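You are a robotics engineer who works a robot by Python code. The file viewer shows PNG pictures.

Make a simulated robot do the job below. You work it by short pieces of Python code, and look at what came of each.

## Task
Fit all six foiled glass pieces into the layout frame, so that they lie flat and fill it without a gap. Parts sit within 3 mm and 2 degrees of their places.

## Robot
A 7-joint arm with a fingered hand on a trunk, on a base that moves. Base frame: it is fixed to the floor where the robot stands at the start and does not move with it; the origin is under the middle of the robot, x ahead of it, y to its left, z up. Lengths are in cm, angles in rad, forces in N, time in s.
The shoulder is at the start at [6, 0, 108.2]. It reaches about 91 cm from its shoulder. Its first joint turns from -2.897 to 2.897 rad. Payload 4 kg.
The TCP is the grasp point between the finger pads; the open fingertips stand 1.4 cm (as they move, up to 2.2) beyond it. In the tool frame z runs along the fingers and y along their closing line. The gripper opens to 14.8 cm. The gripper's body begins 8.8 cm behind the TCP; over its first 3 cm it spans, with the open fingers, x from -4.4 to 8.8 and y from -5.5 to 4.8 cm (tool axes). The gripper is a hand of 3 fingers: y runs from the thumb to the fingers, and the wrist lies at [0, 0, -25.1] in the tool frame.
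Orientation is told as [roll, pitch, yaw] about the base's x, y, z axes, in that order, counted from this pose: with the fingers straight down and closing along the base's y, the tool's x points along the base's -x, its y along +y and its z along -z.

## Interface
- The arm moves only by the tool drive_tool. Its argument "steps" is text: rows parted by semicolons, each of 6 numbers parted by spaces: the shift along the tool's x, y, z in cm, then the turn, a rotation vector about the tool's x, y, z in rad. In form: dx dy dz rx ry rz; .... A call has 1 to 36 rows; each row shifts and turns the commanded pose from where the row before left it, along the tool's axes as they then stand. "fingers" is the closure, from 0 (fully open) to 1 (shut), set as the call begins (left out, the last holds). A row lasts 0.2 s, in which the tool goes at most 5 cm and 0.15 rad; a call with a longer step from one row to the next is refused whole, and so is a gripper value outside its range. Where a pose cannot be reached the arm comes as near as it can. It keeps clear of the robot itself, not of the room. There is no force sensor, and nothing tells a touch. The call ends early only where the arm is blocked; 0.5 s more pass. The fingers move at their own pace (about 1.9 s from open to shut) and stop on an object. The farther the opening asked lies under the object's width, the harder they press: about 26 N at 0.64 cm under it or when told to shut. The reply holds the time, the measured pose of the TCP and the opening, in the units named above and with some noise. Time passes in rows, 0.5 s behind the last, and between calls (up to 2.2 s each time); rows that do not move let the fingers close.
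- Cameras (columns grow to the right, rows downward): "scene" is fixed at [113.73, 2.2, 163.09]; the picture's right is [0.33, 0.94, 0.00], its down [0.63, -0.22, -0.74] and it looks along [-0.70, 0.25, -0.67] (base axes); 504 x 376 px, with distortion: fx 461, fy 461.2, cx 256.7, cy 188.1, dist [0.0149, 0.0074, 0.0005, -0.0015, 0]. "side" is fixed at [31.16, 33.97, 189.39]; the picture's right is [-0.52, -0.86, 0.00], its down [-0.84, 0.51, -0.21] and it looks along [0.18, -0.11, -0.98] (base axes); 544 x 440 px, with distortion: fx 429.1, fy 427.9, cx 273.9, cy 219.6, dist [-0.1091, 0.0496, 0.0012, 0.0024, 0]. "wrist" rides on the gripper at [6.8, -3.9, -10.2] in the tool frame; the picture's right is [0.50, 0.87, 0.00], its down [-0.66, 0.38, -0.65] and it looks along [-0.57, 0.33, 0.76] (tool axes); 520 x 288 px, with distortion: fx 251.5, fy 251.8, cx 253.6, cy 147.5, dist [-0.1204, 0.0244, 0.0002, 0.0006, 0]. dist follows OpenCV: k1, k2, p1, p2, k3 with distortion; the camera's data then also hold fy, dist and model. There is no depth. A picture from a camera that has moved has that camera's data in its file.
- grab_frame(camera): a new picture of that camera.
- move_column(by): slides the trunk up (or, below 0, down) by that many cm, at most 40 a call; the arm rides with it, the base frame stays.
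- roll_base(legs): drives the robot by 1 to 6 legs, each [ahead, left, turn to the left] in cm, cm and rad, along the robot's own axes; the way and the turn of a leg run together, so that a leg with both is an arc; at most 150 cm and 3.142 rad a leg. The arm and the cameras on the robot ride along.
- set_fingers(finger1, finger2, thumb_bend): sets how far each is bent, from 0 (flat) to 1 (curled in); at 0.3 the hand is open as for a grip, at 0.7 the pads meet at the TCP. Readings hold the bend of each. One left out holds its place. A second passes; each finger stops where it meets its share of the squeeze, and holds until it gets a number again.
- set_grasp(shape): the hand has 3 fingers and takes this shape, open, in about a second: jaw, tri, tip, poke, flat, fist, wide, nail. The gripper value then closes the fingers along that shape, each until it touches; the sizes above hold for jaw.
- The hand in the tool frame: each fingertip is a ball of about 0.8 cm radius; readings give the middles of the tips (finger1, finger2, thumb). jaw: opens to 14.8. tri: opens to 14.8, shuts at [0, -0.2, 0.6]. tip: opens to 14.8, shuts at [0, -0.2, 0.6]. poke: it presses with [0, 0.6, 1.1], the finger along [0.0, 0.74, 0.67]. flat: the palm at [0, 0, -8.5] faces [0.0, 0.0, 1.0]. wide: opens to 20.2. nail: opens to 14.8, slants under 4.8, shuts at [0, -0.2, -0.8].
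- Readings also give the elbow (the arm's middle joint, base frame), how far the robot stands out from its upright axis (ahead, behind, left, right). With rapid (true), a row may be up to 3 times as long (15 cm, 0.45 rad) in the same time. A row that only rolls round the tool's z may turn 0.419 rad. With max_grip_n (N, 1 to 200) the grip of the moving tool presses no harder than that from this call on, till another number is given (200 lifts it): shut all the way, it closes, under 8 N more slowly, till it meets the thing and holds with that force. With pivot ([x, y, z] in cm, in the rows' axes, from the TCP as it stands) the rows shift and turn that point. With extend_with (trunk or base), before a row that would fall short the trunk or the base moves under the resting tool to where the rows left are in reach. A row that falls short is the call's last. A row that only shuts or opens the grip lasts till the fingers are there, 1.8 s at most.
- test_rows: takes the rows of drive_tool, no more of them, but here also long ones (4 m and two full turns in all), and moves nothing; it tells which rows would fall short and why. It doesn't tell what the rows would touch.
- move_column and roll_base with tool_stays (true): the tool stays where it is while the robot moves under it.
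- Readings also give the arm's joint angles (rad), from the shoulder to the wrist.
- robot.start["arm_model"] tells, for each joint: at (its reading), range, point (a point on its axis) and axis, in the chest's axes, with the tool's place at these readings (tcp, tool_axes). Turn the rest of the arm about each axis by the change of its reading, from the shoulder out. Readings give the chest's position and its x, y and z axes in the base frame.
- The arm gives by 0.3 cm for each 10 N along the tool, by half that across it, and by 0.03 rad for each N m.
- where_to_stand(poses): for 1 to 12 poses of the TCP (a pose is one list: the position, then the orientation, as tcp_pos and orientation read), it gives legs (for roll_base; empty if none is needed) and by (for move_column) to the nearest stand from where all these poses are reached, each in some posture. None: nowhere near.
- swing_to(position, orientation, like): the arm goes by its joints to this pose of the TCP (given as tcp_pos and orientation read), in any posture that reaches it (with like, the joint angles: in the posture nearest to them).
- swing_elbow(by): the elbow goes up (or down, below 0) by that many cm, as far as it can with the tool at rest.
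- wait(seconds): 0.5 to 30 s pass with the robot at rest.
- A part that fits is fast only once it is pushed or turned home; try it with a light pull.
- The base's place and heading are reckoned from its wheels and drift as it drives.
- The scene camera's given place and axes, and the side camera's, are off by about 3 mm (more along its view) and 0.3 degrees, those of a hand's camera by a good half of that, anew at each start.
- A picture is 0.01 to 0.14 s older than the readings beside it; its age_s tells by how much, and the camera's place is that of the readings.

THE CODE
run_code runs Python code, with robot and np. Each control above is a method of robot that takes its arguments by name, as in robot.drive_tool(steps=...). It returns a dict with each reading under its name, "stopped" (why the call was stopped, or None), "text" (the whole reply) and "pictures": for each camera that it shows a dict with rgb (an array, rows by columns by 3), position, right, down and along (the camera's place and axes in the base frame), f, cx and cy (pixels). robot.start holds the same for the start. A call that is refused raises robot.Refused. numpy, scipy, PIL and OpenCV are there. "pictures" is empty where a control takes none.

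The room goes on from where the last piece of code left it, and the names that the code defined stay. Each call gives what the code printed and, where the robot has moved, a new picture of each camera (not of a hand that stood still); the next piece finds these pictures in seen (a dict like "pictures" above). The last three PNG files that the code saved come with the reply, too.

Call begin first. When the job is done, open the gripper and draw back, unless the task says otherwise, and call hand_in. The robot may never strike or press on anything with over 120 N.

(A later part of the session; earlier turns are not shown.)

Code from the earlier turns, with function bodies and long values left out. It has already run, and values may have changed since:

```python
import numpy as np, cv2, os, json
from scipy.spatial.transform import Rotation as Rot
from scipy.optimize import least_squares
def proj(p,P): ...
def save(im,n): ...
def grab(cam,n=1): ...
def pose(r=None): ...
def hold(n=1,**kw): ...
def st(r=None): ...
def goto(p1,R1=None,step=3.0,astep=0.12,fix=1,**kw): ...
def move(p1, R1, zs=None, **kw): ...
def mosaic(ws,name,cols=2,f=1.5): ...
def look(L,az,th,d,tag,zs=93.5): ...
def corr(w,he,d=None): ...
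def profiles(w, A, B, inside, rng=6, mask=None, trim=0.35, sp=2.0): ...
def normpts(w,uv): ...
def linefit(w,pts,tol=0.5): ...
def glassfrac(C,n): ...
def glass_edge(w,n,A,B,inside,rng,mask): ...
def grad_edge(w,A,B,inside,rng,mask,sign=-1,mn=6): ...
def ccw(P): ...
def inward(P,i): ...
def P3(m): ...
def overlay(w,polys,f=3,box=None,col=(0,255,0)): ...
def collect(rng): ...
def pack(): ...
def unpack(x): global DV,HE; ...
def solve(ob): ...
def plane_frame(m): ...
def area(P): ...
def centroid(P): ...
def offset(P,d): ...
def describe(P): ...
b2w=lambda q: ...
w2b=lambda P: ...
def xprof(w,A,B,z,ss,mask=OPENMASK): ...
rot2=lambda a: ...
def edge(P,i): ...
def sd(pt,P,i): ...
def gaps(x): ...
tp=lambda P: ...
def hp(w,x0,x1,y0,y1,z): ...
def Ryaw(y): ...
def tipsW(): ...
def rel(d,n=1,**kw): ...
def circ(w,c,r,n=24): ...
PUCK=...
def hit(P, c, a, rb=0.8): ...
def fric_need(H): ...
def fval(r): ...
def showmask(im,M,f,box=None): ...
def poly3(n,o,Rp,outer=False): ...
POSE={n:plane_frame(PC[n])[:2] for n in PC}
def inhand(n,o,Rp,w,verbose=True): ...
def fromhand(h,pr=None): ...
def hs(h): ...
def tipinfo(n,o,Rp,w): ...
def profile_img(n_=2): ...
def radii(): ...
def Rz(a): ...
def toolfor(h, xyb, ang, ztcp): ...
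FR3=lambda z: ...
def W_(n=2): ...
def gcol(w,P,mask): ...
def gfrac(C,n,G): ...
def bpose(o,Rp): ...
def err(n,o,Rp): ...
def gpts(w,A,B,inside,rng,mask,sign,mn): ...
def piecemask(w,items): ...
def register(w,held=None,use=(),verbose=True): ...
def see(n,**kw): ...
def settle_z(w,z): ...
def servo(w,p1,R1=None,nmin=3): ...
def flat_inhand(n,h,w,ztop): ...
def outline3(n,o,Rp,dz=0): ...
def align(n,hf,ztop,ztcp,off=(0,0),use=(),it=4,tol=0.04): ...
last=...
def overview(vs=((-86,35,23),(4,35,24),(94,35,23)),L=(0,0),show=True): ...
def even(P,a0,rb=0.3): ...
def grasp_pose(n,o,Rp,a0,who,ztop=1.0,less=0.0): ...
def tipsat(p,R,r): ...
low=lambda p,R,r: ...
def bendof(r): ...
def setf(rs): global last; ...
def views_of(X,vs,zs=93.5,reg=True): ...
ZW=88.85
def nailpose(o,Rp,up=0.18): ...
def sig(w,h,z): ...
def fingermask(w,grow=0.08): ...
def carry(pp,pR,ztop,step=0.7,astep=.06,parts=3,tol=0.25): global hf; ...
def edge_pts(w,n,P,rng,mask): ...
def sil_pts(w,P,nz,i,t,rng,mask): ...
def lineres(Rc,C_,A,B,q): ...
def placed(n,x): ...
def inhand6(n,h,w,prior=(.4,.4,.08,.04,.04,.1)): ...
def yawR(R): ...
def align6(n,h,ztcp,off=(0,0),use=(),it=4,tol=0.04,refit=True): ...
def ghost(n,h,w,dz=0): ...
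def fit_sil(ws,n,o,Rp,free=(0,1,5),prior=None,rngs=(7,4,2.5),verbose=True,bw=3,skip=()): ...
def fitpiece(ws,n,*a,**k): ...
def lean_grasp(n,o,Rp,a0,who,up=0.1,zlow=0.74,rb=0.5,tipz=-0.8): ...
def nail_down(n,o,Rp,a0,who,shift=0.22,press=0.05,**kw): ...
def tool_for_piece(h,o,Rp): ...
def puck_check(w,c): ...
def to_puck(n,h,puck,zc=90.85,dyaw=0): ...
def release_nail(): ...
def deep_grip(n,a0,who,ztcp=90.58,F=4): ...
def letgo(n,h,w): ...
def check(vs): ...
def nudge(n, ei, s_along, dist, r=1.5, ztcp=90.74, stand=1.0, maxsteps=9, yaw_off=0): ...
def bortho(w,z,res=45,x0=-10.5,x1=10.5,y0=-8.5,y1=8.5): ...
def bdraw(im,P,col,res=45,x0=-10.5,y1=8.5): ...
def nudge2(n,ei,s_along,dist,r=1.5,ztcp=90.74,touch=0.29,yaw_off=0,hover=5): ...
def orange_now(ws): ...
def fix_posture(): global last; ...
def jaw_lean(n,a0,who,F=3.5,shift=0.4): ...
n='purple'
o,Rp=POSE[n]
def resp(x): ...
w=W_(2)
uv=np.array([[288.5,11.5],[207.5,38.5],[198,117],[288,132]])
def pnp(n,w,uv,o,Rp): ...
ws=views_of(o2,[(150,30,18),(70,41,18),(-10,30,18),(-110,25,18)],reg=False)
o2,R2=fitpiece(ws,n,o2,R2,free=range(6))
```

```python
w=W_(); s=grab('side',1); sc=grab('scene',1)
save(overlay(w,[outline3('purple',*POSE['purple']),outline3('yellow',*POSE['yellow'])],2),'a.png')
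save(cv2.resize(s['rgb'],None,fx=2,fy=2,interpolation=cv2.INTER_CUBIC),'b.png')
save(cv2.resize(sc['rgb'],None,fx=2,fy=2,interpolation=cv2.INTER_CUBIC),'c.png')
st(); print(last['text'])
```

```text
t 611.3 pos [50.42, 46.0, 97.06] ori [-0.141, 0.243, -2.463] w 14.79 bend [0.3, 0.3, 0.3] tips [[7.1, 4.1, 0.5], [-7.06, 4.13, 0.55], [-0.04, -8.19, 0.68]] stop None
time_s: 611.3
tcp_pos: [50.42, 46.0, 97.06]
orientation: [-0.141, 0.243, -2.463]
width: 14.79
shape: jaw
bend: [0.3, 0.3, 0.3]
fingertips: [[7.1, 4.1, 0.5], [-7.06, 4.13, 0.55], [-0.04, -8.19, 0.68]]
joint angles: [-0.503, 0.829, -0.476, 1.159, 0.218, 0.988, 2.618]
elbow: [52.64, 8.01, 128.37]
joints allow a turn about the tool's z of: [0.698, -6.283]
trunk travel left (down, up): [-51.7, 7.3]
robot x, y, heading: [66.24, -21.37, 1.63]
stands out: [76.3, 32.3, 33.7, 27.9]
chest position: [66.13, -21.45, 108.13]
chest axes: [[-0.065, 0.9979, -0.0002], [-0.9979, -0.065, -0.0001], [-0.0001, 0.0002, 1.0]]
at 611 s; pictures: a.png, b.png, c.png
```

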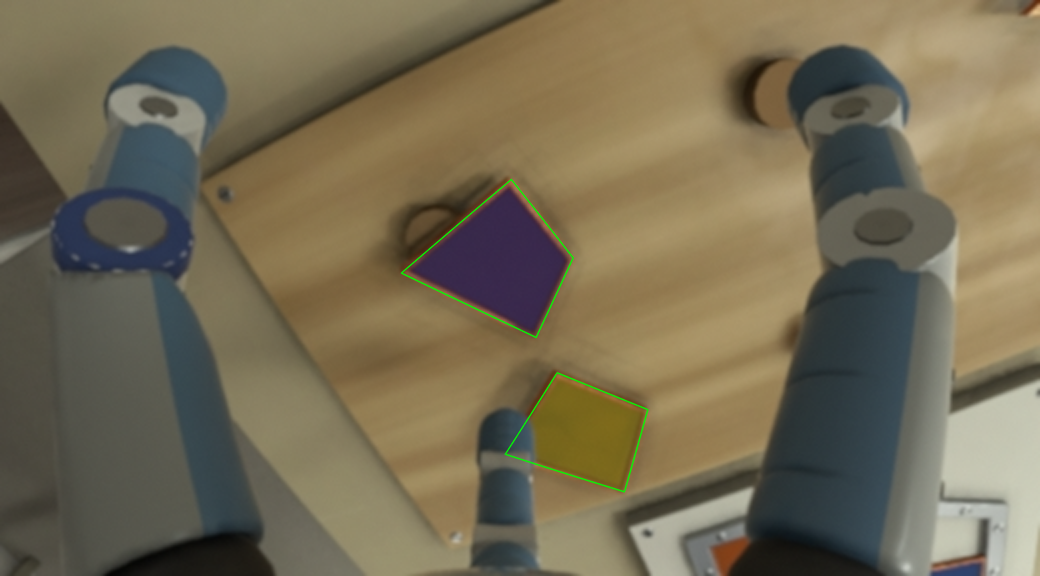

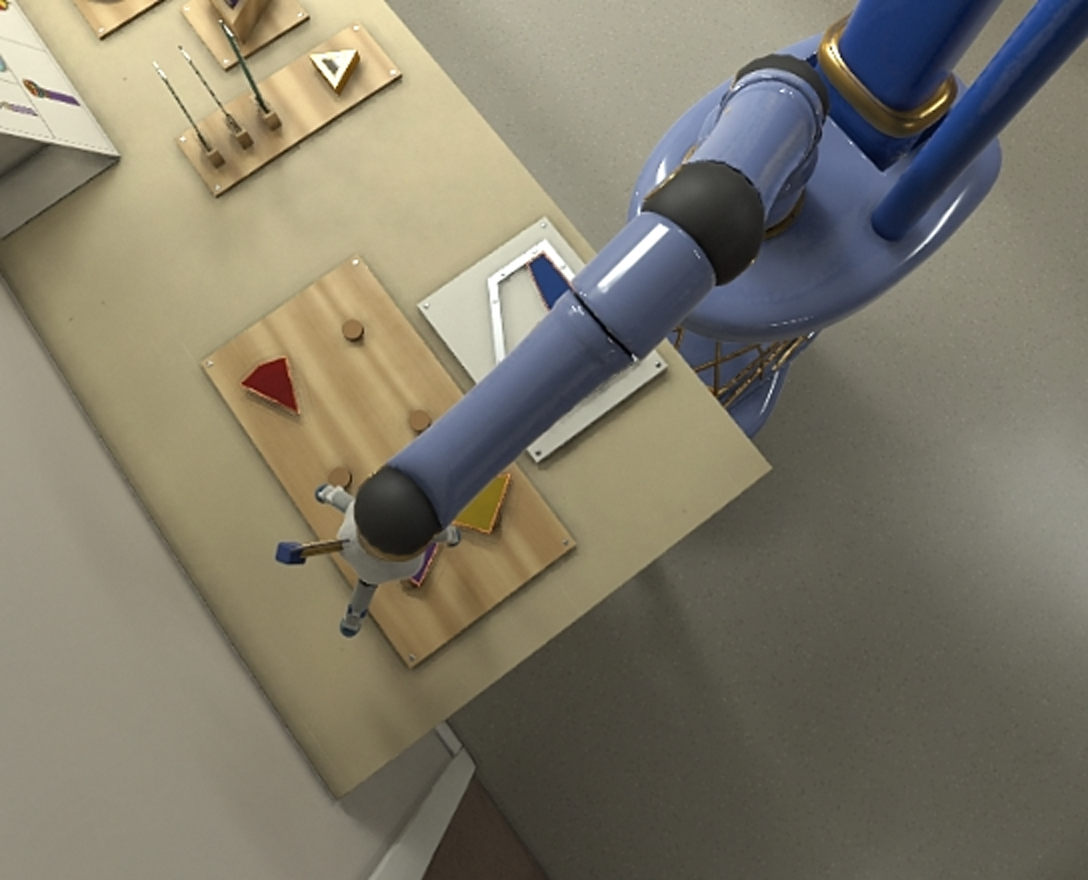

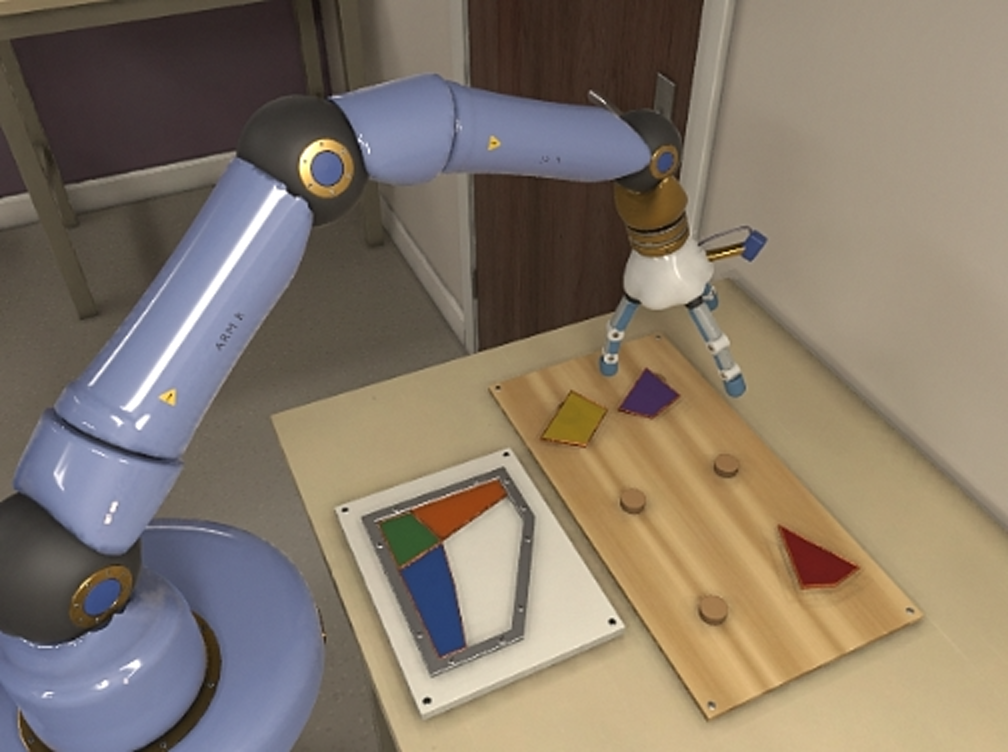

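```python
for n in ('purple','yellow'):
    print(n, outline3(n,*POSE[n]).round(2).tolist(), POSE[n][0].round(2))
    for a0 in range(-20,100,8):
        lean_grasp(n,*POSE[n],a0,'thumb',up=-0.2,zlow=0.83,rb=0.6,tipz=0.6)
```

```text
purple [[49.32, 39.11, 89.2], [52.02, 42.19, 89.15], [50.75, 46.38, 90.11], [45.5, 44.59, 90.91]] [49.19 43.12 89.9 ]
  a -20 ups [ 0.57 -0.2  -0.2 ] z [0.83 1.51 0.87] puck [6.1 2.  4.1] hand tilt 7.9 r0 3.18 [(1, 0.3, -29), (2, 2.2, 0), (3, 2.7, 12)] [0.3 0.1]
  a -12 ups [ 0.46  0.   -0.16] z [0.83 1.79 0.83] puck [5.8 1.5 4.3] hand tilt 11.7 r0 3.16 [(1, 0.8, -21), (2, 2.8, 7), (3, 2.4, 20)] [0.1 0.1]
  a -4 ups [ 0.36 -0.07 -0.08] z [0.83 1.81 0.83] puck [5.6 1.  4.6] hand tilt 11.8 r0 3.20 [(1, 1.2, -13), (2, 2.2, 15), (3, 2.1, 28)] [-0.1  0.2]
  a 4 ups [ 0.25 -0.16  0.  ] z [0.83 1.81 0.83] puck [5.3 0.7 4.9] hand tilt 11.4 r0 3.30 [(1, 1.7, -5), (2, 1.6, 23), (3, 1.7, 36)] [-0.3  0.2]
  a 12 ups [ 0.14 -0.2   0.1 ] z [0.83 1.87 0.83] puck [5.  1.  5.3] hand tilt 11.5 r0 3.48 [(1, 2.2, 2), (2, 0.9, 31), (3, 1.4, 44)] [-0.5  0.2]
  a 20 ups [ 0.  -0.2  0.2] z [0.83 1.98 0.83] puck [4.8 1.6 5.7] hand tilt 11.8 r0 3.76 [(1, 1.6, 10), (2, 0.1, 39), (3, 1.0, 52)] [-0.7  0.2]
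  a 28 ups [ 0.2  -0.2   0.65] z [0.83 1.65 0.83] puck [5.2 2.1 7.3] hand tilt 8.2 r0 3.81 [(1, 1.9, 18), (3, 1.0, -59), (0, -0.7, -42)] [-0.4 -1.2]
  a 36 ups [-0.   -0.2   0.66] z [0.83 1.66 0.83] puck [4.8 2.1 6.9] hand tilt 8.4 r0 3.74 [(1, 1.6, 26), (3, 1.0, -51), (0, 0.2, -34)] [-0.2 -0.6]
  a 44 ups [-0.2  -0.2   0.67] z [0.84 1.66 0.83] puck [4.6 2.1 6.6] hand tilt 8.4 r0 3.75 [(1, 0.7, 34), (3, 1.0, -43), (0, 1.1, -26)] [-0.  -0.1]
  a 52 ups [-0.2  -0.2   0.68] z [1.04 1.67 0.83] puck [4.6 2.1 6.5] hand tilt 7.5 r0 3.83 [(1, -0.3, 42), (3, 1.0, -35), (0, 2.0, -18)] [0.2 0.4]
  a 60 ups [-0.2  -0.2   0.69] z [1.16 1.54 0.83] puck [4.3 2.2 6.4] hand tilt 6.4 r0 3.68 [(2, -0.3, -40), (3, 1.5, -27), (0, 1.3, -10)] [0.3 0.5]
  a 68 ups [-0.2 -0.2  0.7] z [1.23 1.38 0.83] puck [3.9 2.6 6.4] hand tilt 5.3 r0 3.48 [(2, 0.2, -32), (3, 2.1, -19), (0, 0.8, -2)] [0.4 0.4]
  a 76 ups [-0.2 -0.2  0.7] z [1.29 1.22 0.83] puck [3.5 3.  6.5] hand tilt 4.8 r0 3.36 [(2, 0.6, -24), (3, 2.8, -11), (0, 0.4, 5)] [0.4 0.3]
  a 84 ups [-0.2  -0.2   0.71] z [1.35 1.07 0.83] puck [3.1 3.4 6.6] hand tilt 5.1 r0 3.31 [(2, 1.0, -16), (3, 3.4, -3), (0, -0.1, 13)] [0.5 0.1]
  a 92 ups [-0.2  -0.2   0.67] z [1.42 0.95 0.83] puck [2.6 3.8 6.5] hand tilt 6.2 r0 3.27 [(2, 1.5, -8), (3, 3.0, 4), (1, -0.2, -37)] [0.5 0.1]
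yellow [[50.8, 28.88, 89.74], [53.2, 33.37, 89.24], [49.76, 37.62, 90.19], [46.2, 34.66, 91.01]] [49.92 33.54 90.06]
  a -20 ups [ 0.61 -0.2   0.02] z [0.83 1.17 1.81] puck [6.3 5.3 1.3] hand tilt 8.6 r0 3.83 [(0, -0.2, 8), (2, -0.4, -28), (3, 2.8, 0)] [0.4 1. ]
  a -12 ups [ 0.59 -0.2   0.  ] z [0.83 1.3  1.69] puck [6.2 4.7 1.8] hand tilt 7.7 r0 3.69 [(1, -0.2, -51), (2, 0.3, -20), (3, 3.4, 8)] [0.3 0.8]
  a -4 ups [ 0.51 -0.2  -0.2 ] z [0.83 1.44 1.42] puck [5.9 4.1 2.1] hand tilt 6.4 r0 3.53 [(1, 0.3, -43), (2, 1.1, -12), (3, 3.6, 16)] [0.1 0.7]
  a 4 ups [ 0.43 -0.2  -0.2 ] z [0.83 1.57 1.35] puck [5.7 3.5 2.5] hand tilt 7.2 r0 3.44 [(1, 0.7, -35), (2, 1.9, -4), (3, 3.2, 24)] [-0.1  0.5]
  a 12 ups [ 0.36 -0.2  -0.2 ] z [0.83 1.7  1.28] puck [5.5 3.1 2.9] hand tilt 8.3 r0 3.43 [(1, 1.2, -27), (2, 2.1, 3), (3, 2.8, 32)] [-0.3  0.4]
  a 20 ups [ 0.28 -0.2  -0.2 ] z [0.83 1.82 1.21] puck [5.3 2.7 3.3] hand tilt 9.5 r0 3.48 [(1, 1.6, -19), (2, 1.4, 11), (3, 2.4, 40)] [-0.5  0.2]
  a 28 ups [ 0.2 -0.2 -0.2] z [0.83 1.96 1.13] puck [5.1 2.6 3.7] hand tilt 10.7 r0 3.61 [(1, 2.0, -11), (2, 0.6, 19), (3, 2.0, 48)] [-0.7  0.1]
  a 36 ups [ 0.11 -0.2  -0.2 ] z [0.83 2.11 1.05] puck [5.  2.6 4.1] hand tilt 11.9 r0 3.83 [(1, 2.5, -3), (2, -0.2, 27), (3, 1.5, 56)] [-0.9 -0.1]
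  a 44 ups [-0.06 -0.2  -0.2 ] z [0.83 2.23 1.01] puck [4.8 3.  3.9] hand tilt 13.2 r0 3.87 [(1, 2.0, 4), (3, -0.6, -55), (3, 0.8, 64)] [-1.2  0.2]
  a 52 ups [ 0.22 -0.16  0.13] z [0.83 1.81 0.83] puck [5.1 1.  5.8] hand tilt 10.5 r0 3.59 [(1, 2.0, 12), (3, 1.8, -47), (0, 0.6, -39)] [ 0.4 -1.1]
  a 60 ups [ 0.09 -0.14  0.21] z [0.83 1.81 0.83] puck [4.9 1.  5.6] hand tilt 10.8 r0 3.47 [(1, 2.7, 20), (3, 1.9, -39), (0, 1.4, -31)] [ 0.4 -0.7]
  a 68 ups [-0.04 -0.11  0.29] z [0.83 1.81 0.83] puck [4.8 1.  5.5] hand tilt 11.0 r0 3.42 [(1, 2.2, 28), (3, 2.1, -31), (0, 2.2, -23)] [ 0.4 -0.4]
  a 76 ups [-0.16 -0.09  0.37] z [0.83 1.81 0.83] puck [4.9 1.  5.6] hand tilt 11.0 r0 3.44 [(1, 1.5, 36), (3, 2.2, -23), (0, 2.2, -15)] [0.4 0. ]
  a 84 ups [-0.2  -0.07  0.45] z [0.91 1.81 0.83] puck [5.  1.1 5.7] hand tilt 10.2 r0 3.52 [(1, 0.7, 44), (3, 2.3, -15), (0, 1.4, -7)] [0.4 0.4]
  a 92 ups [-0.2  -0.04  0.54] z [1.04 1.81 0.83] puck [5.2 1.1 5.9] hand tilt 9.3 r0 3.69 [(1, -0.0, 52), (3, 2.5, -7), (0, 0.5, 0)] [0.4 0.8]
at 611 s; pictures: none, as the robot has not moved
```

```python
n='purple'; o,Rp=POSE[n]; P=outline3(n,o,Rp)
A,B=edge(P,0); t=B-A; t[2]=0; t/=np.linalg.norm(t); iw=inward(P,0).copy(); iw[2]=0; iw/=np.linalg.norm(iw)
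cpt=A+t*((o-A)@t-0.35); print(cpt,iw,t, (np.r_[PUCK[n],0]-o)@t)
az=np.arctan2(iw[1],iw[0]); Rpush=Ryaw(az+np.pi/2)
print('tool y',Rpush[:,1])
p0=cpt-iw*1.15+iw*0.65; p0[2]=90.34
ok=move(np.r_[p0[:2],97],Rpush); setf([1.3,1.3,9.0]); st()
goto(np.r_[p0[:2],92.6],Rpush,step=1.2); st(); print(tipsW().round(2))
w=W_(); og,Rg=fitpiece([w],n,o,Rp,free=(0,1,5))
save(overlay(w,[outline3(n,og,Rg),outline3('yellow',*POSE['yellow'])],2),'a.png')
```

```text
[51.0169726  41.04977622 89.19939344] [-0.74941841  0.66209671  0.        ] [0.65963932 0.75158231 0.        ] -0.0638166980569113
tool y [ 0.74941841 -0.66209671  0.        ]
t 614.3 pos [51.37, 40.61, 97.02] ori [0.005, 0.005, -2.29] w 12.18 bend [0.35, 0.35, 0.31] tips [[6.19, 3.53, 1.04], [-6.24, 3.53, 0.85], [0.03, -8.64, 0.39]] stop None
t 616.3 pos [51.18, 40.67, 92.55] ori [-0.002, 0.0, -2.292] w 10.62 bend [0.46, 0.46, 0.31] tips [[4.31, 2.46, 1.34], [-4.32, 2.56, 1.19], [-0.02, -8.85, 0.4]] stop None
[[55.87 42.28 91.21]
 [50.25 35.74 91.35]
 [44.52 46.5  92.17]]
purple fit [0.058 0.172 0.001 0.203] chi2 21.2 pts [[(0, 37), (1, 51), (2, 69), (3, 72)]]
at 616 s; pictures: scene, wrist, side, a.png
```

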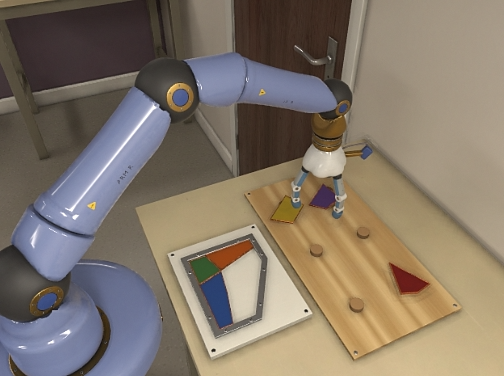

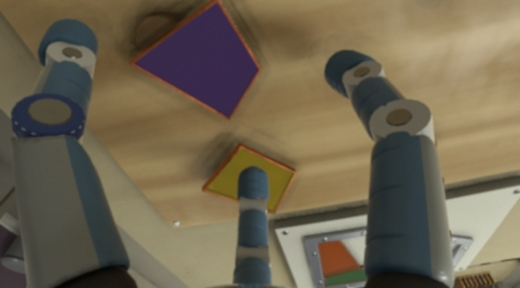

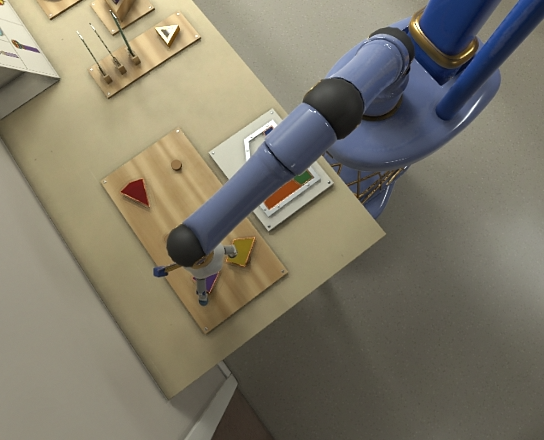

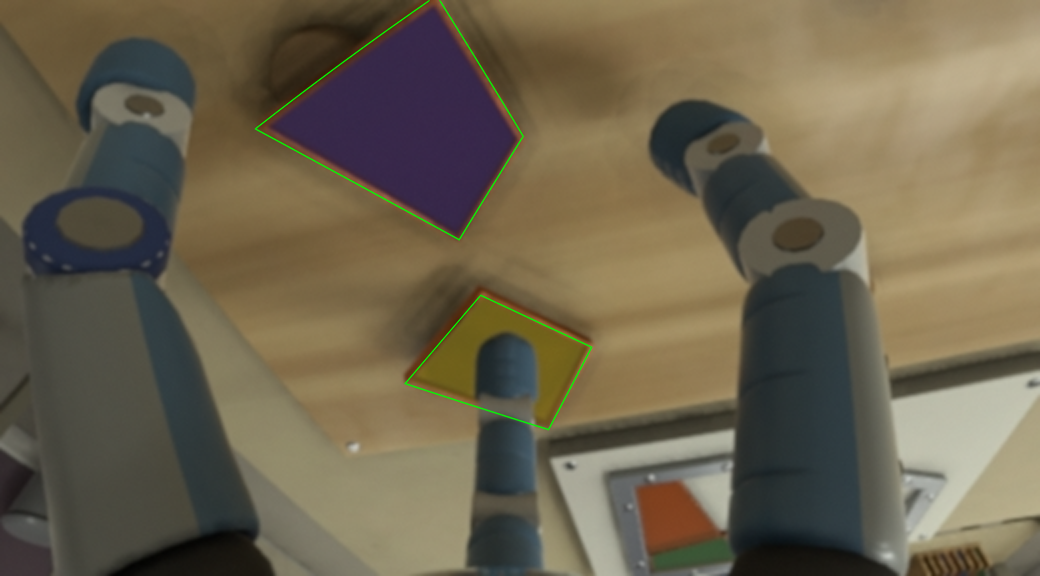

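```python
rel([0,0,2.0],2,max_grip_n=10); st()
for k in range(3):
    setf([1.3,1.3,None]); st()
    if radii()[0]<1.6: break
print(tipsW().round(2))
```

```text
t 617.2 pos [51.38, 40.64, 94.42] ori [-0.002, 0.002, -2.292] w 9.5 bend [0.57, 0.58, 0.27] tips [[2.48, 1.44, 1.12], [-2.46, 1.48, 0.99], [-0.03, -9.14, 0.16]] stop None
t 618.1 pos [51.2, 40.56, 94.44] ori [-0.002, 0.0, -2.292] w 8.66 bend [0.67, 0.67, 0.29] tips [[1.18, 0.71, 0.64], [-1.25, 0.72, 0.59], [-0.03, -9.38, 0.11]] stop None
[[52.51 40.98 93.8 ]
 [50.91 39.15 93.85]
 [44.14 46.73 94.35]]
at 618 s; pictures: scene, wrist, side
```

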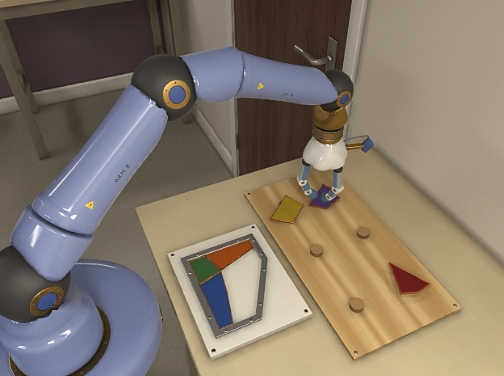

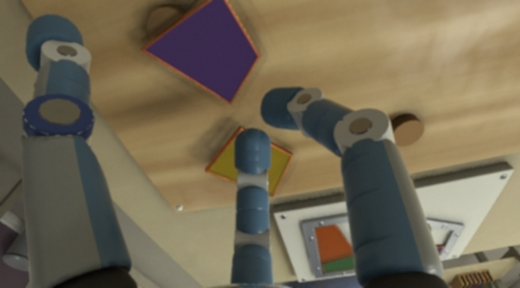

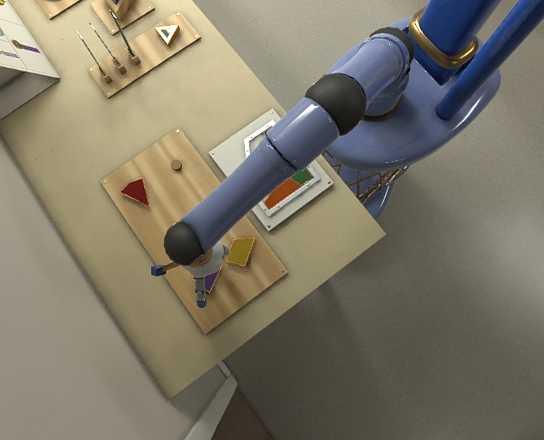

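```python
goto(np.r_[p0[:2],92.2],Rpush,step=1.0); w=W_(); og,Rg=fitpiece([w],n,og,Rg,free=(0,1,5)); print(tipinfo(n,og,Rg,w)); print((w['tool'][0]+w['tips']@w['tool'][1].T).round(2))
oy,Ry=fitpiece([w],'yellow',*POSE['yellow'],free=(0,1,5)); print(outline3('yellow',oy,Ry).round(2))
save(overlay(w,[outline3(n,og,Rg),outline3('yellow',oy,Ry)],2),'a.png')
```

```text
purple fit [ 0.106 -0.09  -0.002  0.12 ] chi2 22.3 pts [[(0, 37), (1, 52), (2, 70), (3, 74)]]
e0 out 0.58 up 2.46 | e0 out 0.47 up 2.45 | e2 out 2.73 up 0.36
[[52.81 41.17 91.39]
 [51.21 39.52 91.43]
 [44.49 47.   91.91]]
yellow fit [ 0.171  0.016  0.004 -0.283] chi2 4.2 pts [[(0, 24), (1, 15), (2, 27), (3, 15)]]
[[50.99 28.9  89.74]
 [53.37 33.39 89.24]
 [49.91 37.64 90.19]
 [46.36 34.66 91.01]]
at 620 s; pictures: scene, wrist, side, a.png
```

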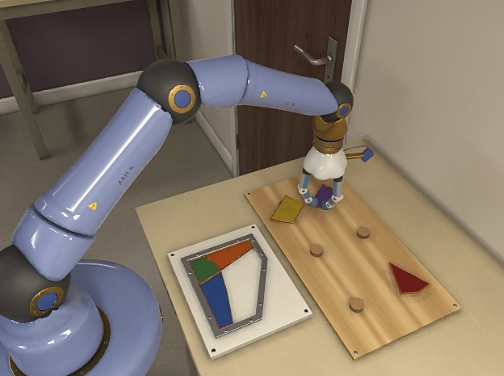

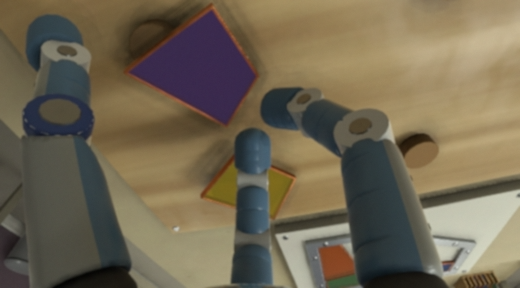

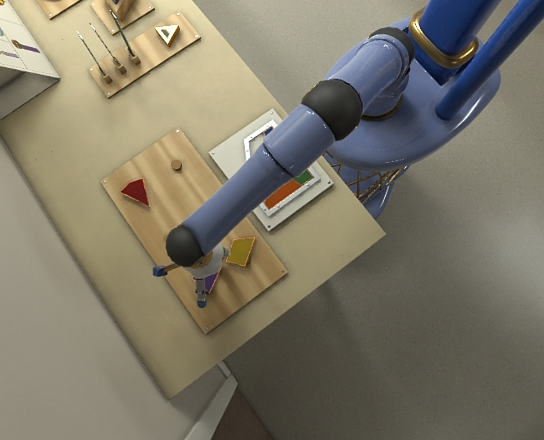

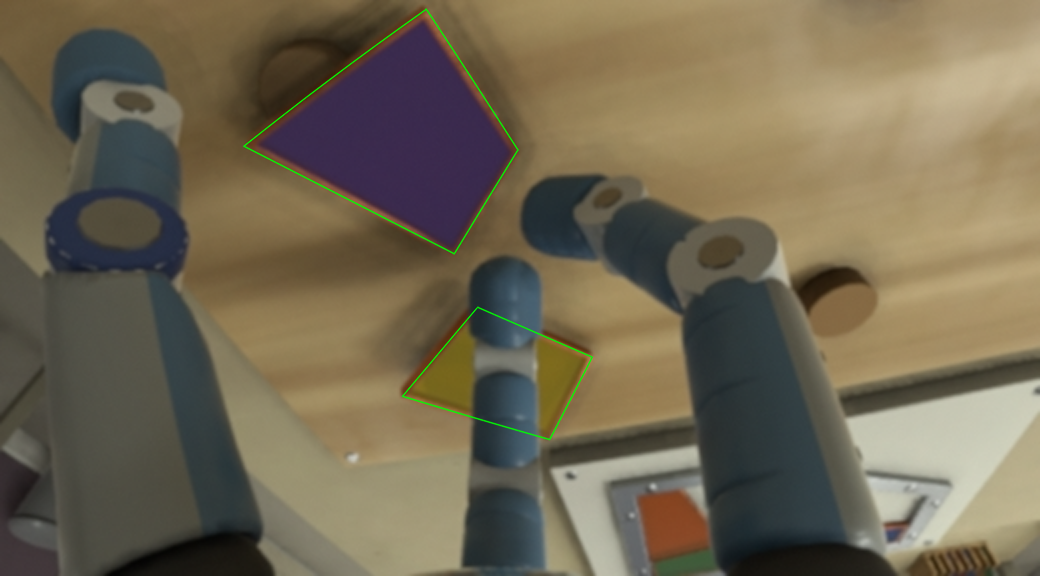

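```python
POSE['purple']=(og,Rg); n='yellow'; o,Rp=oy,Ry; P=outline3(n,o,Rp)
rel([0,0,3.5],3)
azb=np.radians(185.5); iw=np.array([np.cos(azb),np.sin(azb),0]); Rpush=Ryaw(azb+np.pi/2)
p0=P[1]-iw*0.5+iw*0.71; p0[2]=90.36
ok=move(np.r_[p0[:2],95.5],Rpush); print(ok)
goto(np.r_[p0[:2],92.0],Rpush,step=1.0); st()
w=W_(); og,Rg=fitpiece([w],n,o,Rp,free=(0,1,5)); print(tipinfo(n,og,Rg,w)); print((w['tool'][0]+w['tips']@w['tool'][1].T).round(2)); print(outline3(n,og,Rg).round(2))
save(overlay(w,[outline3(n,og,Rg),outline3('purple',*POSE['purple'])],2),'a.png')
```

```text
True
t 624.5 pos [53.01, 33.35, 91.88] ori [-0.006, 0.0, -1.475] w 8.66 bend [0.67, 0.67, 0.29] tips [[1.18, 0.71, 0.64], [-1.12, 0.62, 0.6], [-0.03, -9.38, 0.11]] stop None
yellow fit [-0.237 -0.001 -0.001  0.427] chi2 12.0 pts [[(0, 50), (1, 36), (2, 67), (3, 78)]]
e1 out 0.72 up 2.00 | e0 out 0.55 up 2.11 | e3 out 3.48 up 0.20
[[53.54 34.56 91.22]
 [53.67 32.26 91.26]
 [43.62 32.38 91.8 ]]
[[50.75 28.89 89.74]
 [53.13 33.39 89.24]
 [49.68 37.64 90.19]
 [46.13 34.66 91.01]]
at 625 s; pictures: scene, wrist, side, a.png
```

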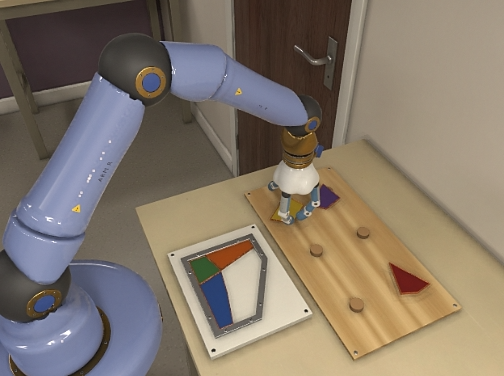

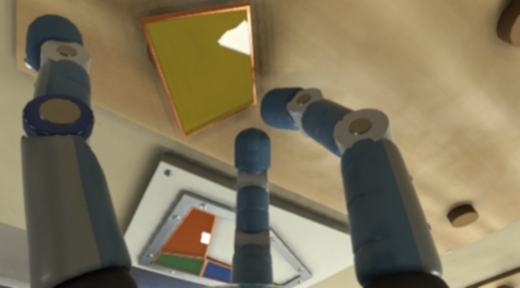

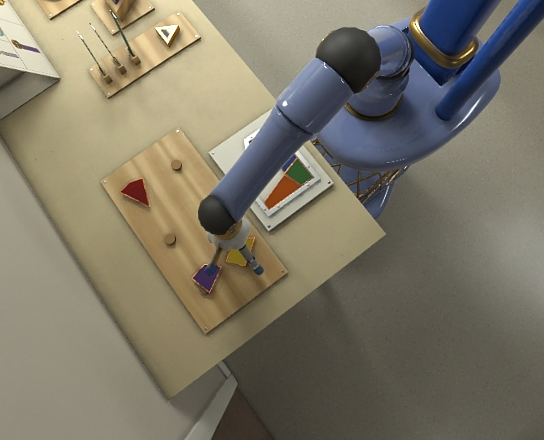

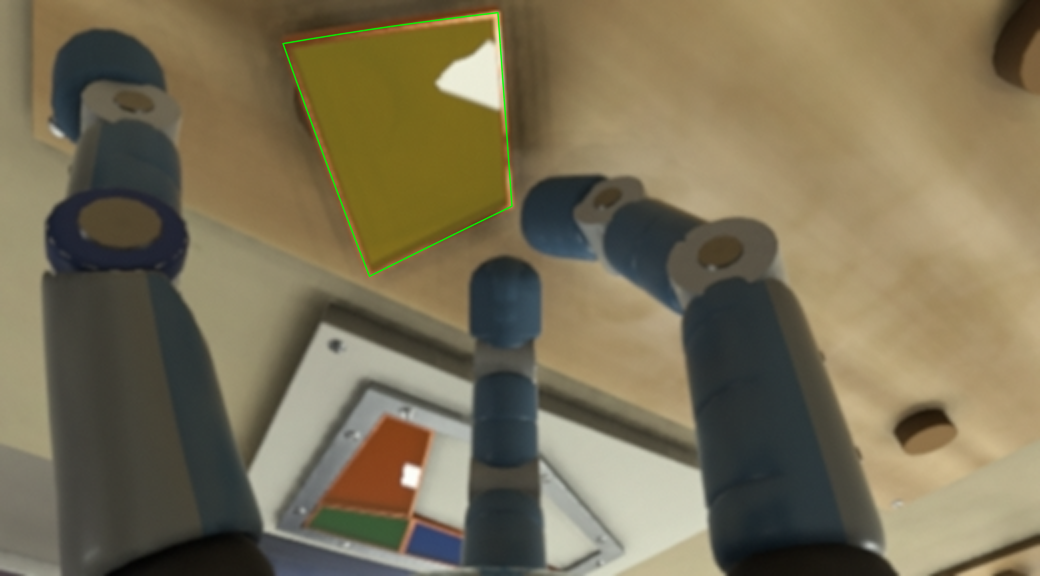

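```python
def track(n,o,Rp,w):
    b=fitpiece([w],n,o,Rp,free=range(6),prior=(.6,.6,.15,.08,.08,.15),verbose=False,rngs=(8,5,3))
    P=outline3(n,*b); print(' centre',b[0].round(2),'tilt %.1f yaw %.1f'%(np.degrees(np.arccos(b[1][2,2])),np.degrees(yawR(b[1]))),'z',(P[:,2]-ZW).round(2),'|',tipinfo(n,*b,w),'| tcp',w['tool'][0].round(2)); return b
servo(w,np.r_[w['tool'][0][:2],90.8],Rpush); w=W_(); servo(w,np.r_[w['tool'][0][:2],90.38],Rpush,3); w=W_(); ws=[w]; b=track(n,og,Rg,w); bs=[b]
dpush=np.array([np.cos(np.radians(182)),np.sin(np.radians(182)),0])
for d in (0.6,0.6):
    p,R=w['tool']; servo(w,np.r_[(p+dpush*d)[:2],90.38],Rpush,4); w=W_(); ws.append(w)
    b=track(n,b[0]+dpush*(0.25 if len(ws)==2 else .55),b[1],w); bs.append(b)
mosaic([overlay(x,[outline3(n,*q)],1,(100,0,400,200)) for x,q in zip(ws,bs)],'a.png',2,2.5)
```

```text
centre [49.85 33.55 90.2 ] tilt 15.4 yaw -0.1 z [1.04 0.45 1.45 2.38] | e1 out 1.06 up 0.56 | e0 out 0.92 up 0.66 | e3 out 3.09 up -1.60 | tcp [53.   33.34 90.39]
 centre [49.87 33.66 90.16] tilt 16.0 yaw -0.2 z [0.99 0.37 1.41 2.38] | e1 out 0.73 up 0.45 | e0 out 0.50 up 0.55 | e3 out 3.43 up -1.71 | tcp [52.56 33.5  90.34]
 centre [49.42 33.4  90.39] tilt 19.3 yaw 0.6 z [0.69 0.47 2.08 2.85] | e1 out 0.57 up 0.34 | e0 out 0.41 up 0.66 | e3 out 3.44 up -1.95 | tcp [51.89 33.42 90.51]
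at 629 s; pictures: scene, wrist, side, a.png
```

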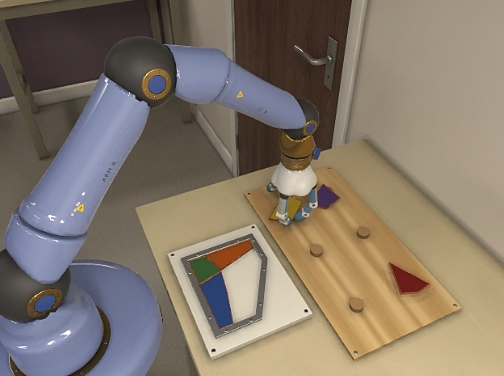

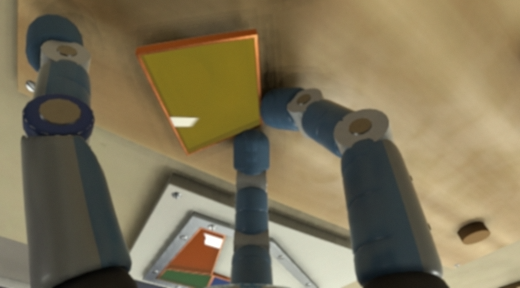

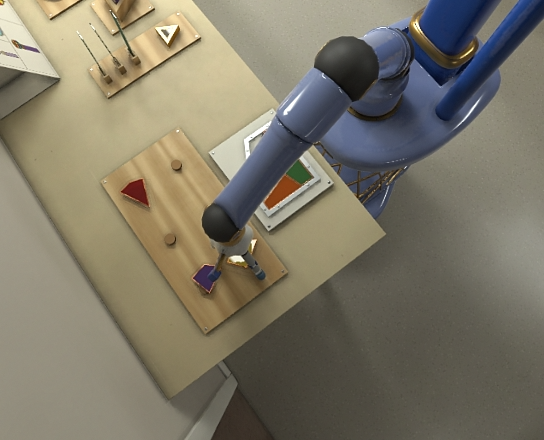

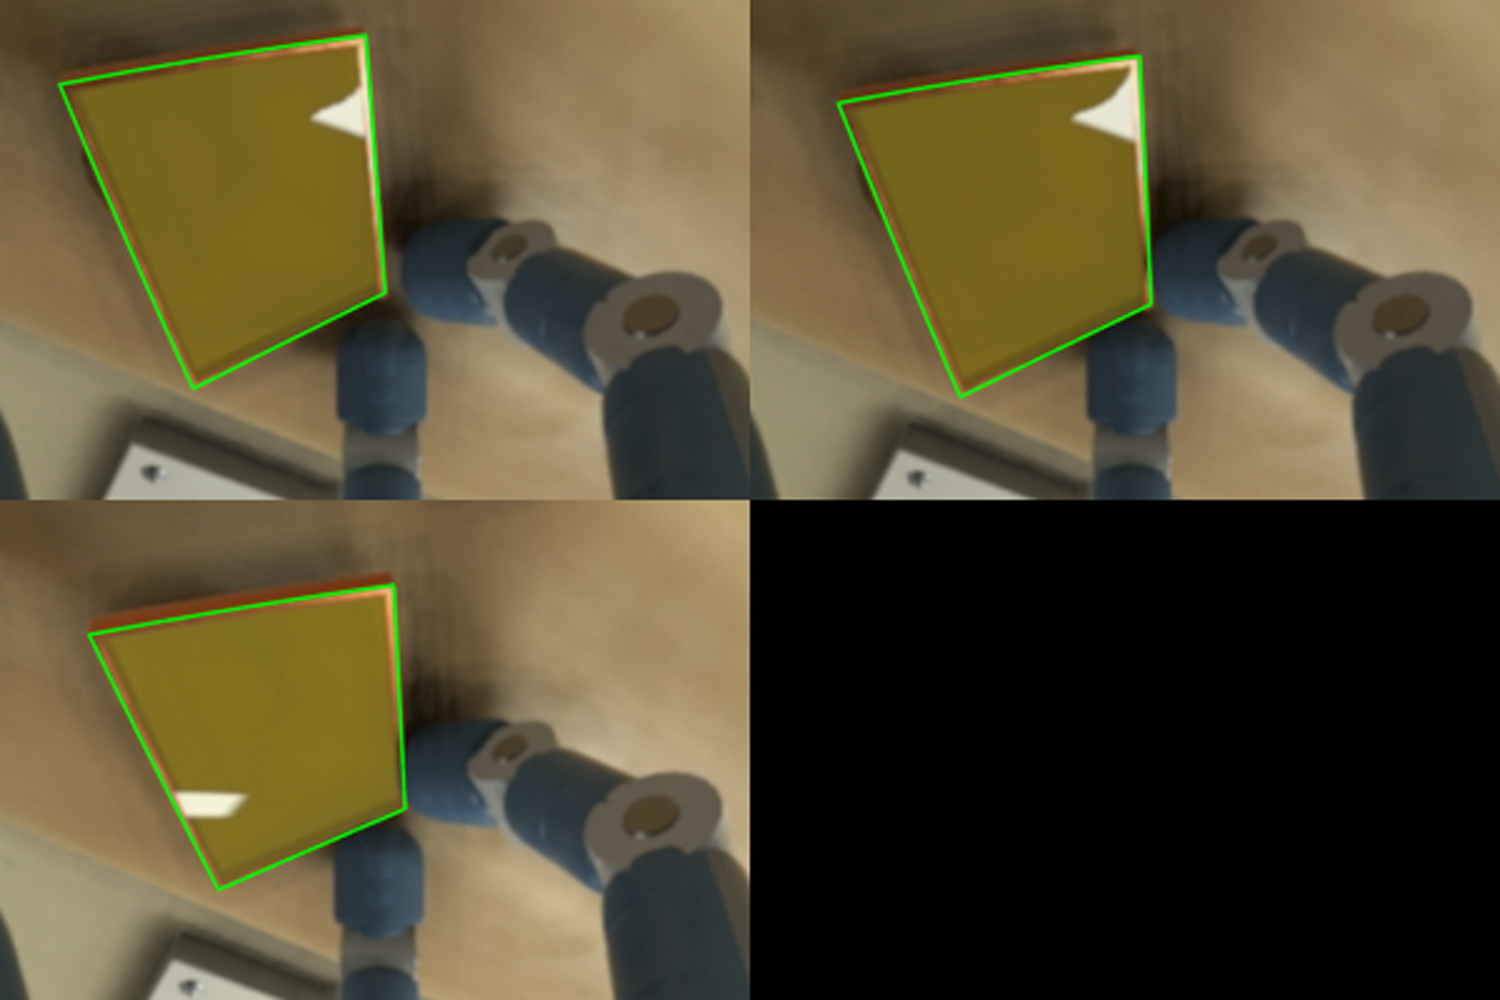

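```python
ws=[];bs=[]
for d,z in ((0.5,90.42),(0.45,90.55)):
    p,R=w['tool']; servo(w,np.r_[(p+dpush*d)[:2],z],Rpush,4); w=W_(); ws.append(w)
    b=track(n,b[0]+dpush*d,b[1],w); bs.append(b)
mosaic([overlay(x,[outline3(n,*q)],1,(100,0,400,200)) for x,q in zip(ws,bs)],'a.png',2,2.5)
```

```text
centre [49.   33.17 90.53] tilt 21.8 yaw 3.3 z [0.57 0.54 2.44 3.13] | e1 out 0.76 up 0.12 | e0 out 0.41 up 0.54 | e3 out 3.05 up -2.39 | tcp [51.51 33.4  90.47]
 centre [48.6  33.04 90.67] tilt 24.6 yaw 5.2 z [0.56 0.55 2.69 3.44] | e1 out 0.75 up 0.21 | e0 out 0.34 up 0.73 | e3 out 2.88 up -2.83 | tcp [50.99 33.33 90.5 ]
at 631 s; pictures: scene, wrist, side, a.png
```

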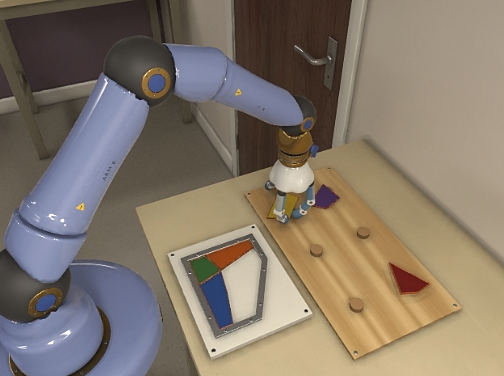

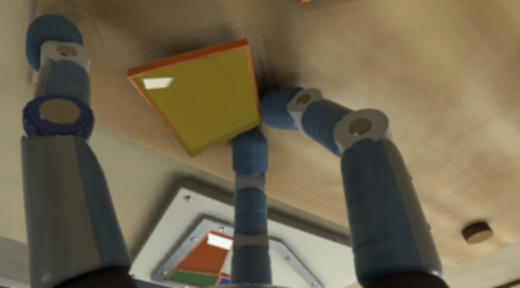

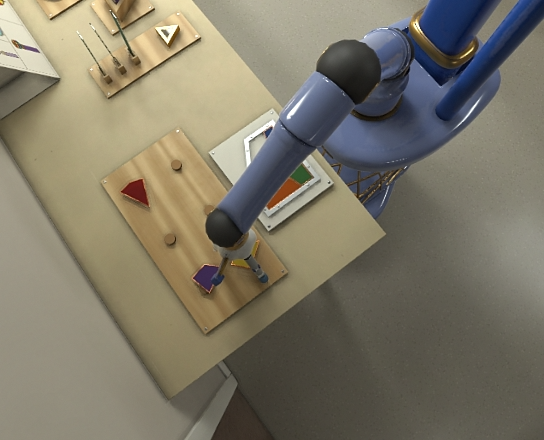

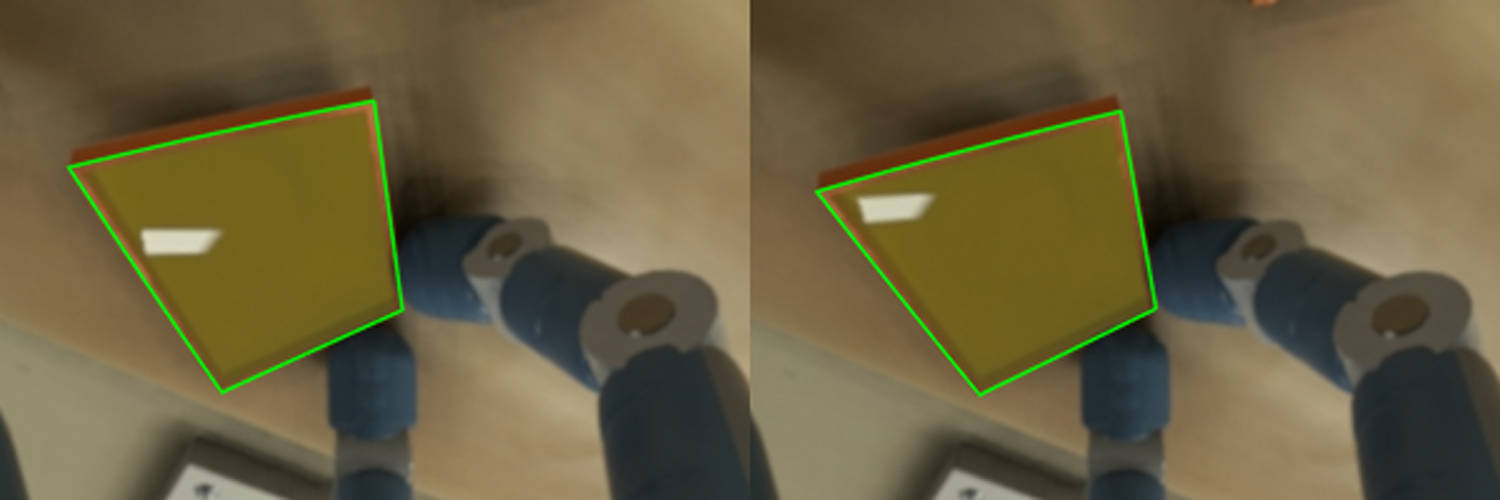

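```python
ws=[];bs=[]; dpush=np.array([np.cos(np.radians(165)),np.sin(np.radians(165)),0])
for d,z in ((0.05,90.8),(0.0,91.1),(0.0,91.4)):
    p,R=w['tool']; servo(w,np.r_[(p+dpush*d)[:2],z],Rpush,4); w=W_(); ws.append(w)
    b=track(n,b[0],b[1],w); bs.append(b)
mosaic([overlay(x,[outline3(n,*q)],1,(100,0,400,200)) for x,q in zip(ws,bs)],'a.png',2,2.5)
```

```text
centre [48.56 33.14 90.58] tilt 22.5 yaw 4.7 z [0.61 0.55 2.5  3.23] | e1 out 0.75 up 0.32 | e0 out 0.30 up 0.76 | e3 out 2.96 up -2.44 | tcp [50.99 33.41 90.59]
 centre [48.43 33.27 90.35] tilt 7.1 yaw 6.2 z [1.24 1.09 1.65 1.99] | e1 out 0.77 up 0.61 | e0 out 0.46 up 0.68 | e3 out 2.99 up -0.07 | tcp [51.03 33.51 91.17]
 centre [48.4  33.13 90.29] tilt 2.3 yaw 6.0 z [1.48 1.32 1.39 1.57] | e1 out 0.89 up 0.80 | e0 out 0.60 up 0.75 | e3 out 2.86 up 0.86 | tcp [51.13 33.41 91.51]
at 635 s; pictures: scene, wrist, side, a.png
```

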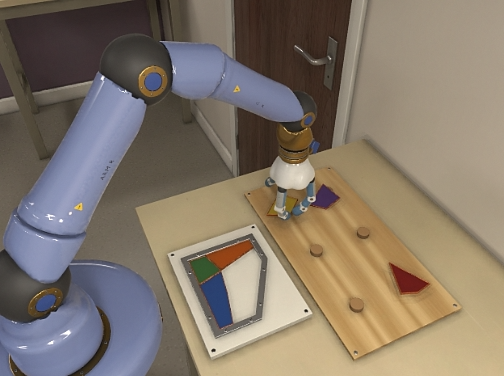

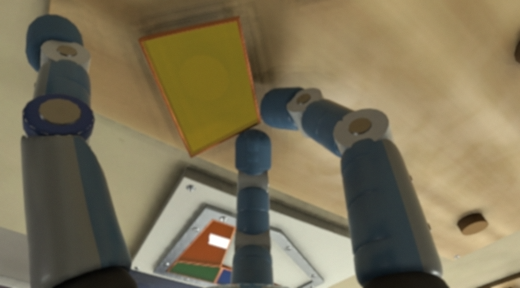

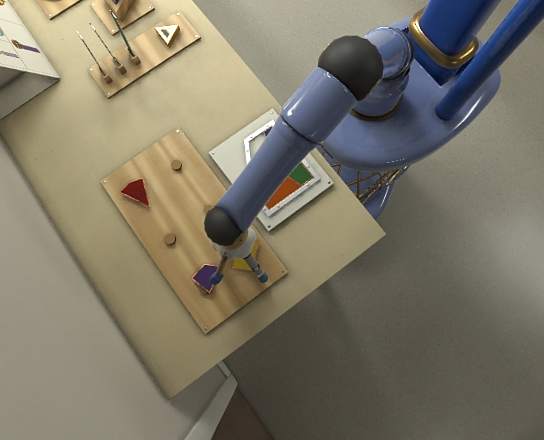

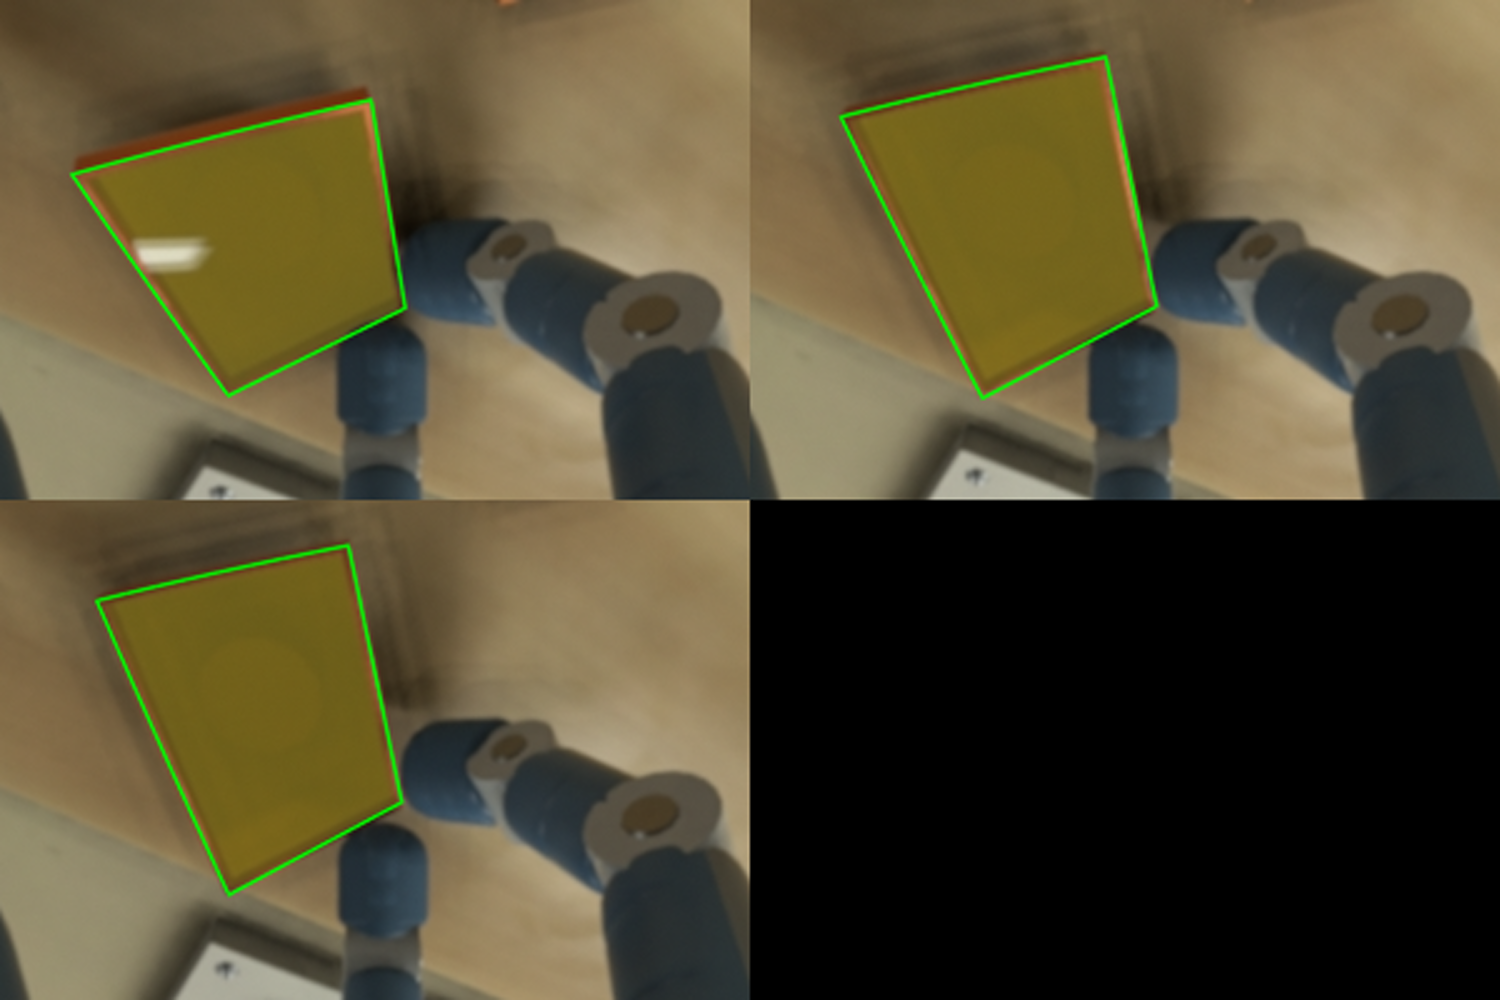

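```python
oy,Ry=fitpiece([w],'yellow',np.r_[b[0][:2],90.25],Rz(yawR(b[1]))); POSE['yellow']=(oy,Ry); print(oy,np.degrees(yawR(Ry)))
rel([0.4,0,0.3],2); rel([0,0,4],3)
n='purple'; o,Rp=POSE[n]; P=outline3(n,o,Rp)
A,B=edge(P,0); t=B-A; t[2]=0; t/=np.linalg.norm(t); iw=inward(P,0).copy(); iw[2]=0; iw/=np.linalg.norm(iw)
cpt=A+t*((o-A)@t-0.5); az=np.arctan2(iw[1],iw[0]); Rpush=Ryaw(az+np.pi/2)
p0=cpt-iw*1.05+iw*0.68
print(move(np.r_[p0[:2],95.5],Rpush)); goto(np.r_[p0[:2],92.0],Rpush,step=1.0)
w=W_(); og,Rg=fitpiece([w],n,o,Rp,free=(0,1,5)); b=track(n,og,Rg,w); T=w['tool'][0]+w['tips']@w['tool'][1].T; print(T.round(2),(T-og)@t)
save(overlay(w,[outline3(n,og,Rg),outline3('yellow',*POSE['yellow'])],2),'a.png')
```

```text
yellow fit [-0.004 -0.04   0.002  0.318] chi2 18.6 pts [[(0, 30), (1, 54), (2, 63), (3, 80)]]
[48.39777715 33.09405493 90.25      ] 6.064174753770479
True
purple fit [-0.146 -0.004  0.004  0.119] chi2 21.4 pts [[(0, 37), (1, 52), (2, 70), (3, 73)]]
 centre [49.2  43.2  89.89] tilt 13.2 yaw 8.0 z [0.4  0.39 1.26 1.93] | e0 out 0.47 up 2.30 | e0 out 0.55 up 2.30 | e2 out 2.83 up 0.44 | tcp [51.23 40.87 91.95]
[[52.53 41.31 91.38]
 [50.99 39.43 91.37]
 [44.19 47.07 91.83]] [ 0.7812085  -1.64901839 -0.41154964]
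at 641 s; pictures: scene, wrist, side, a.png
```

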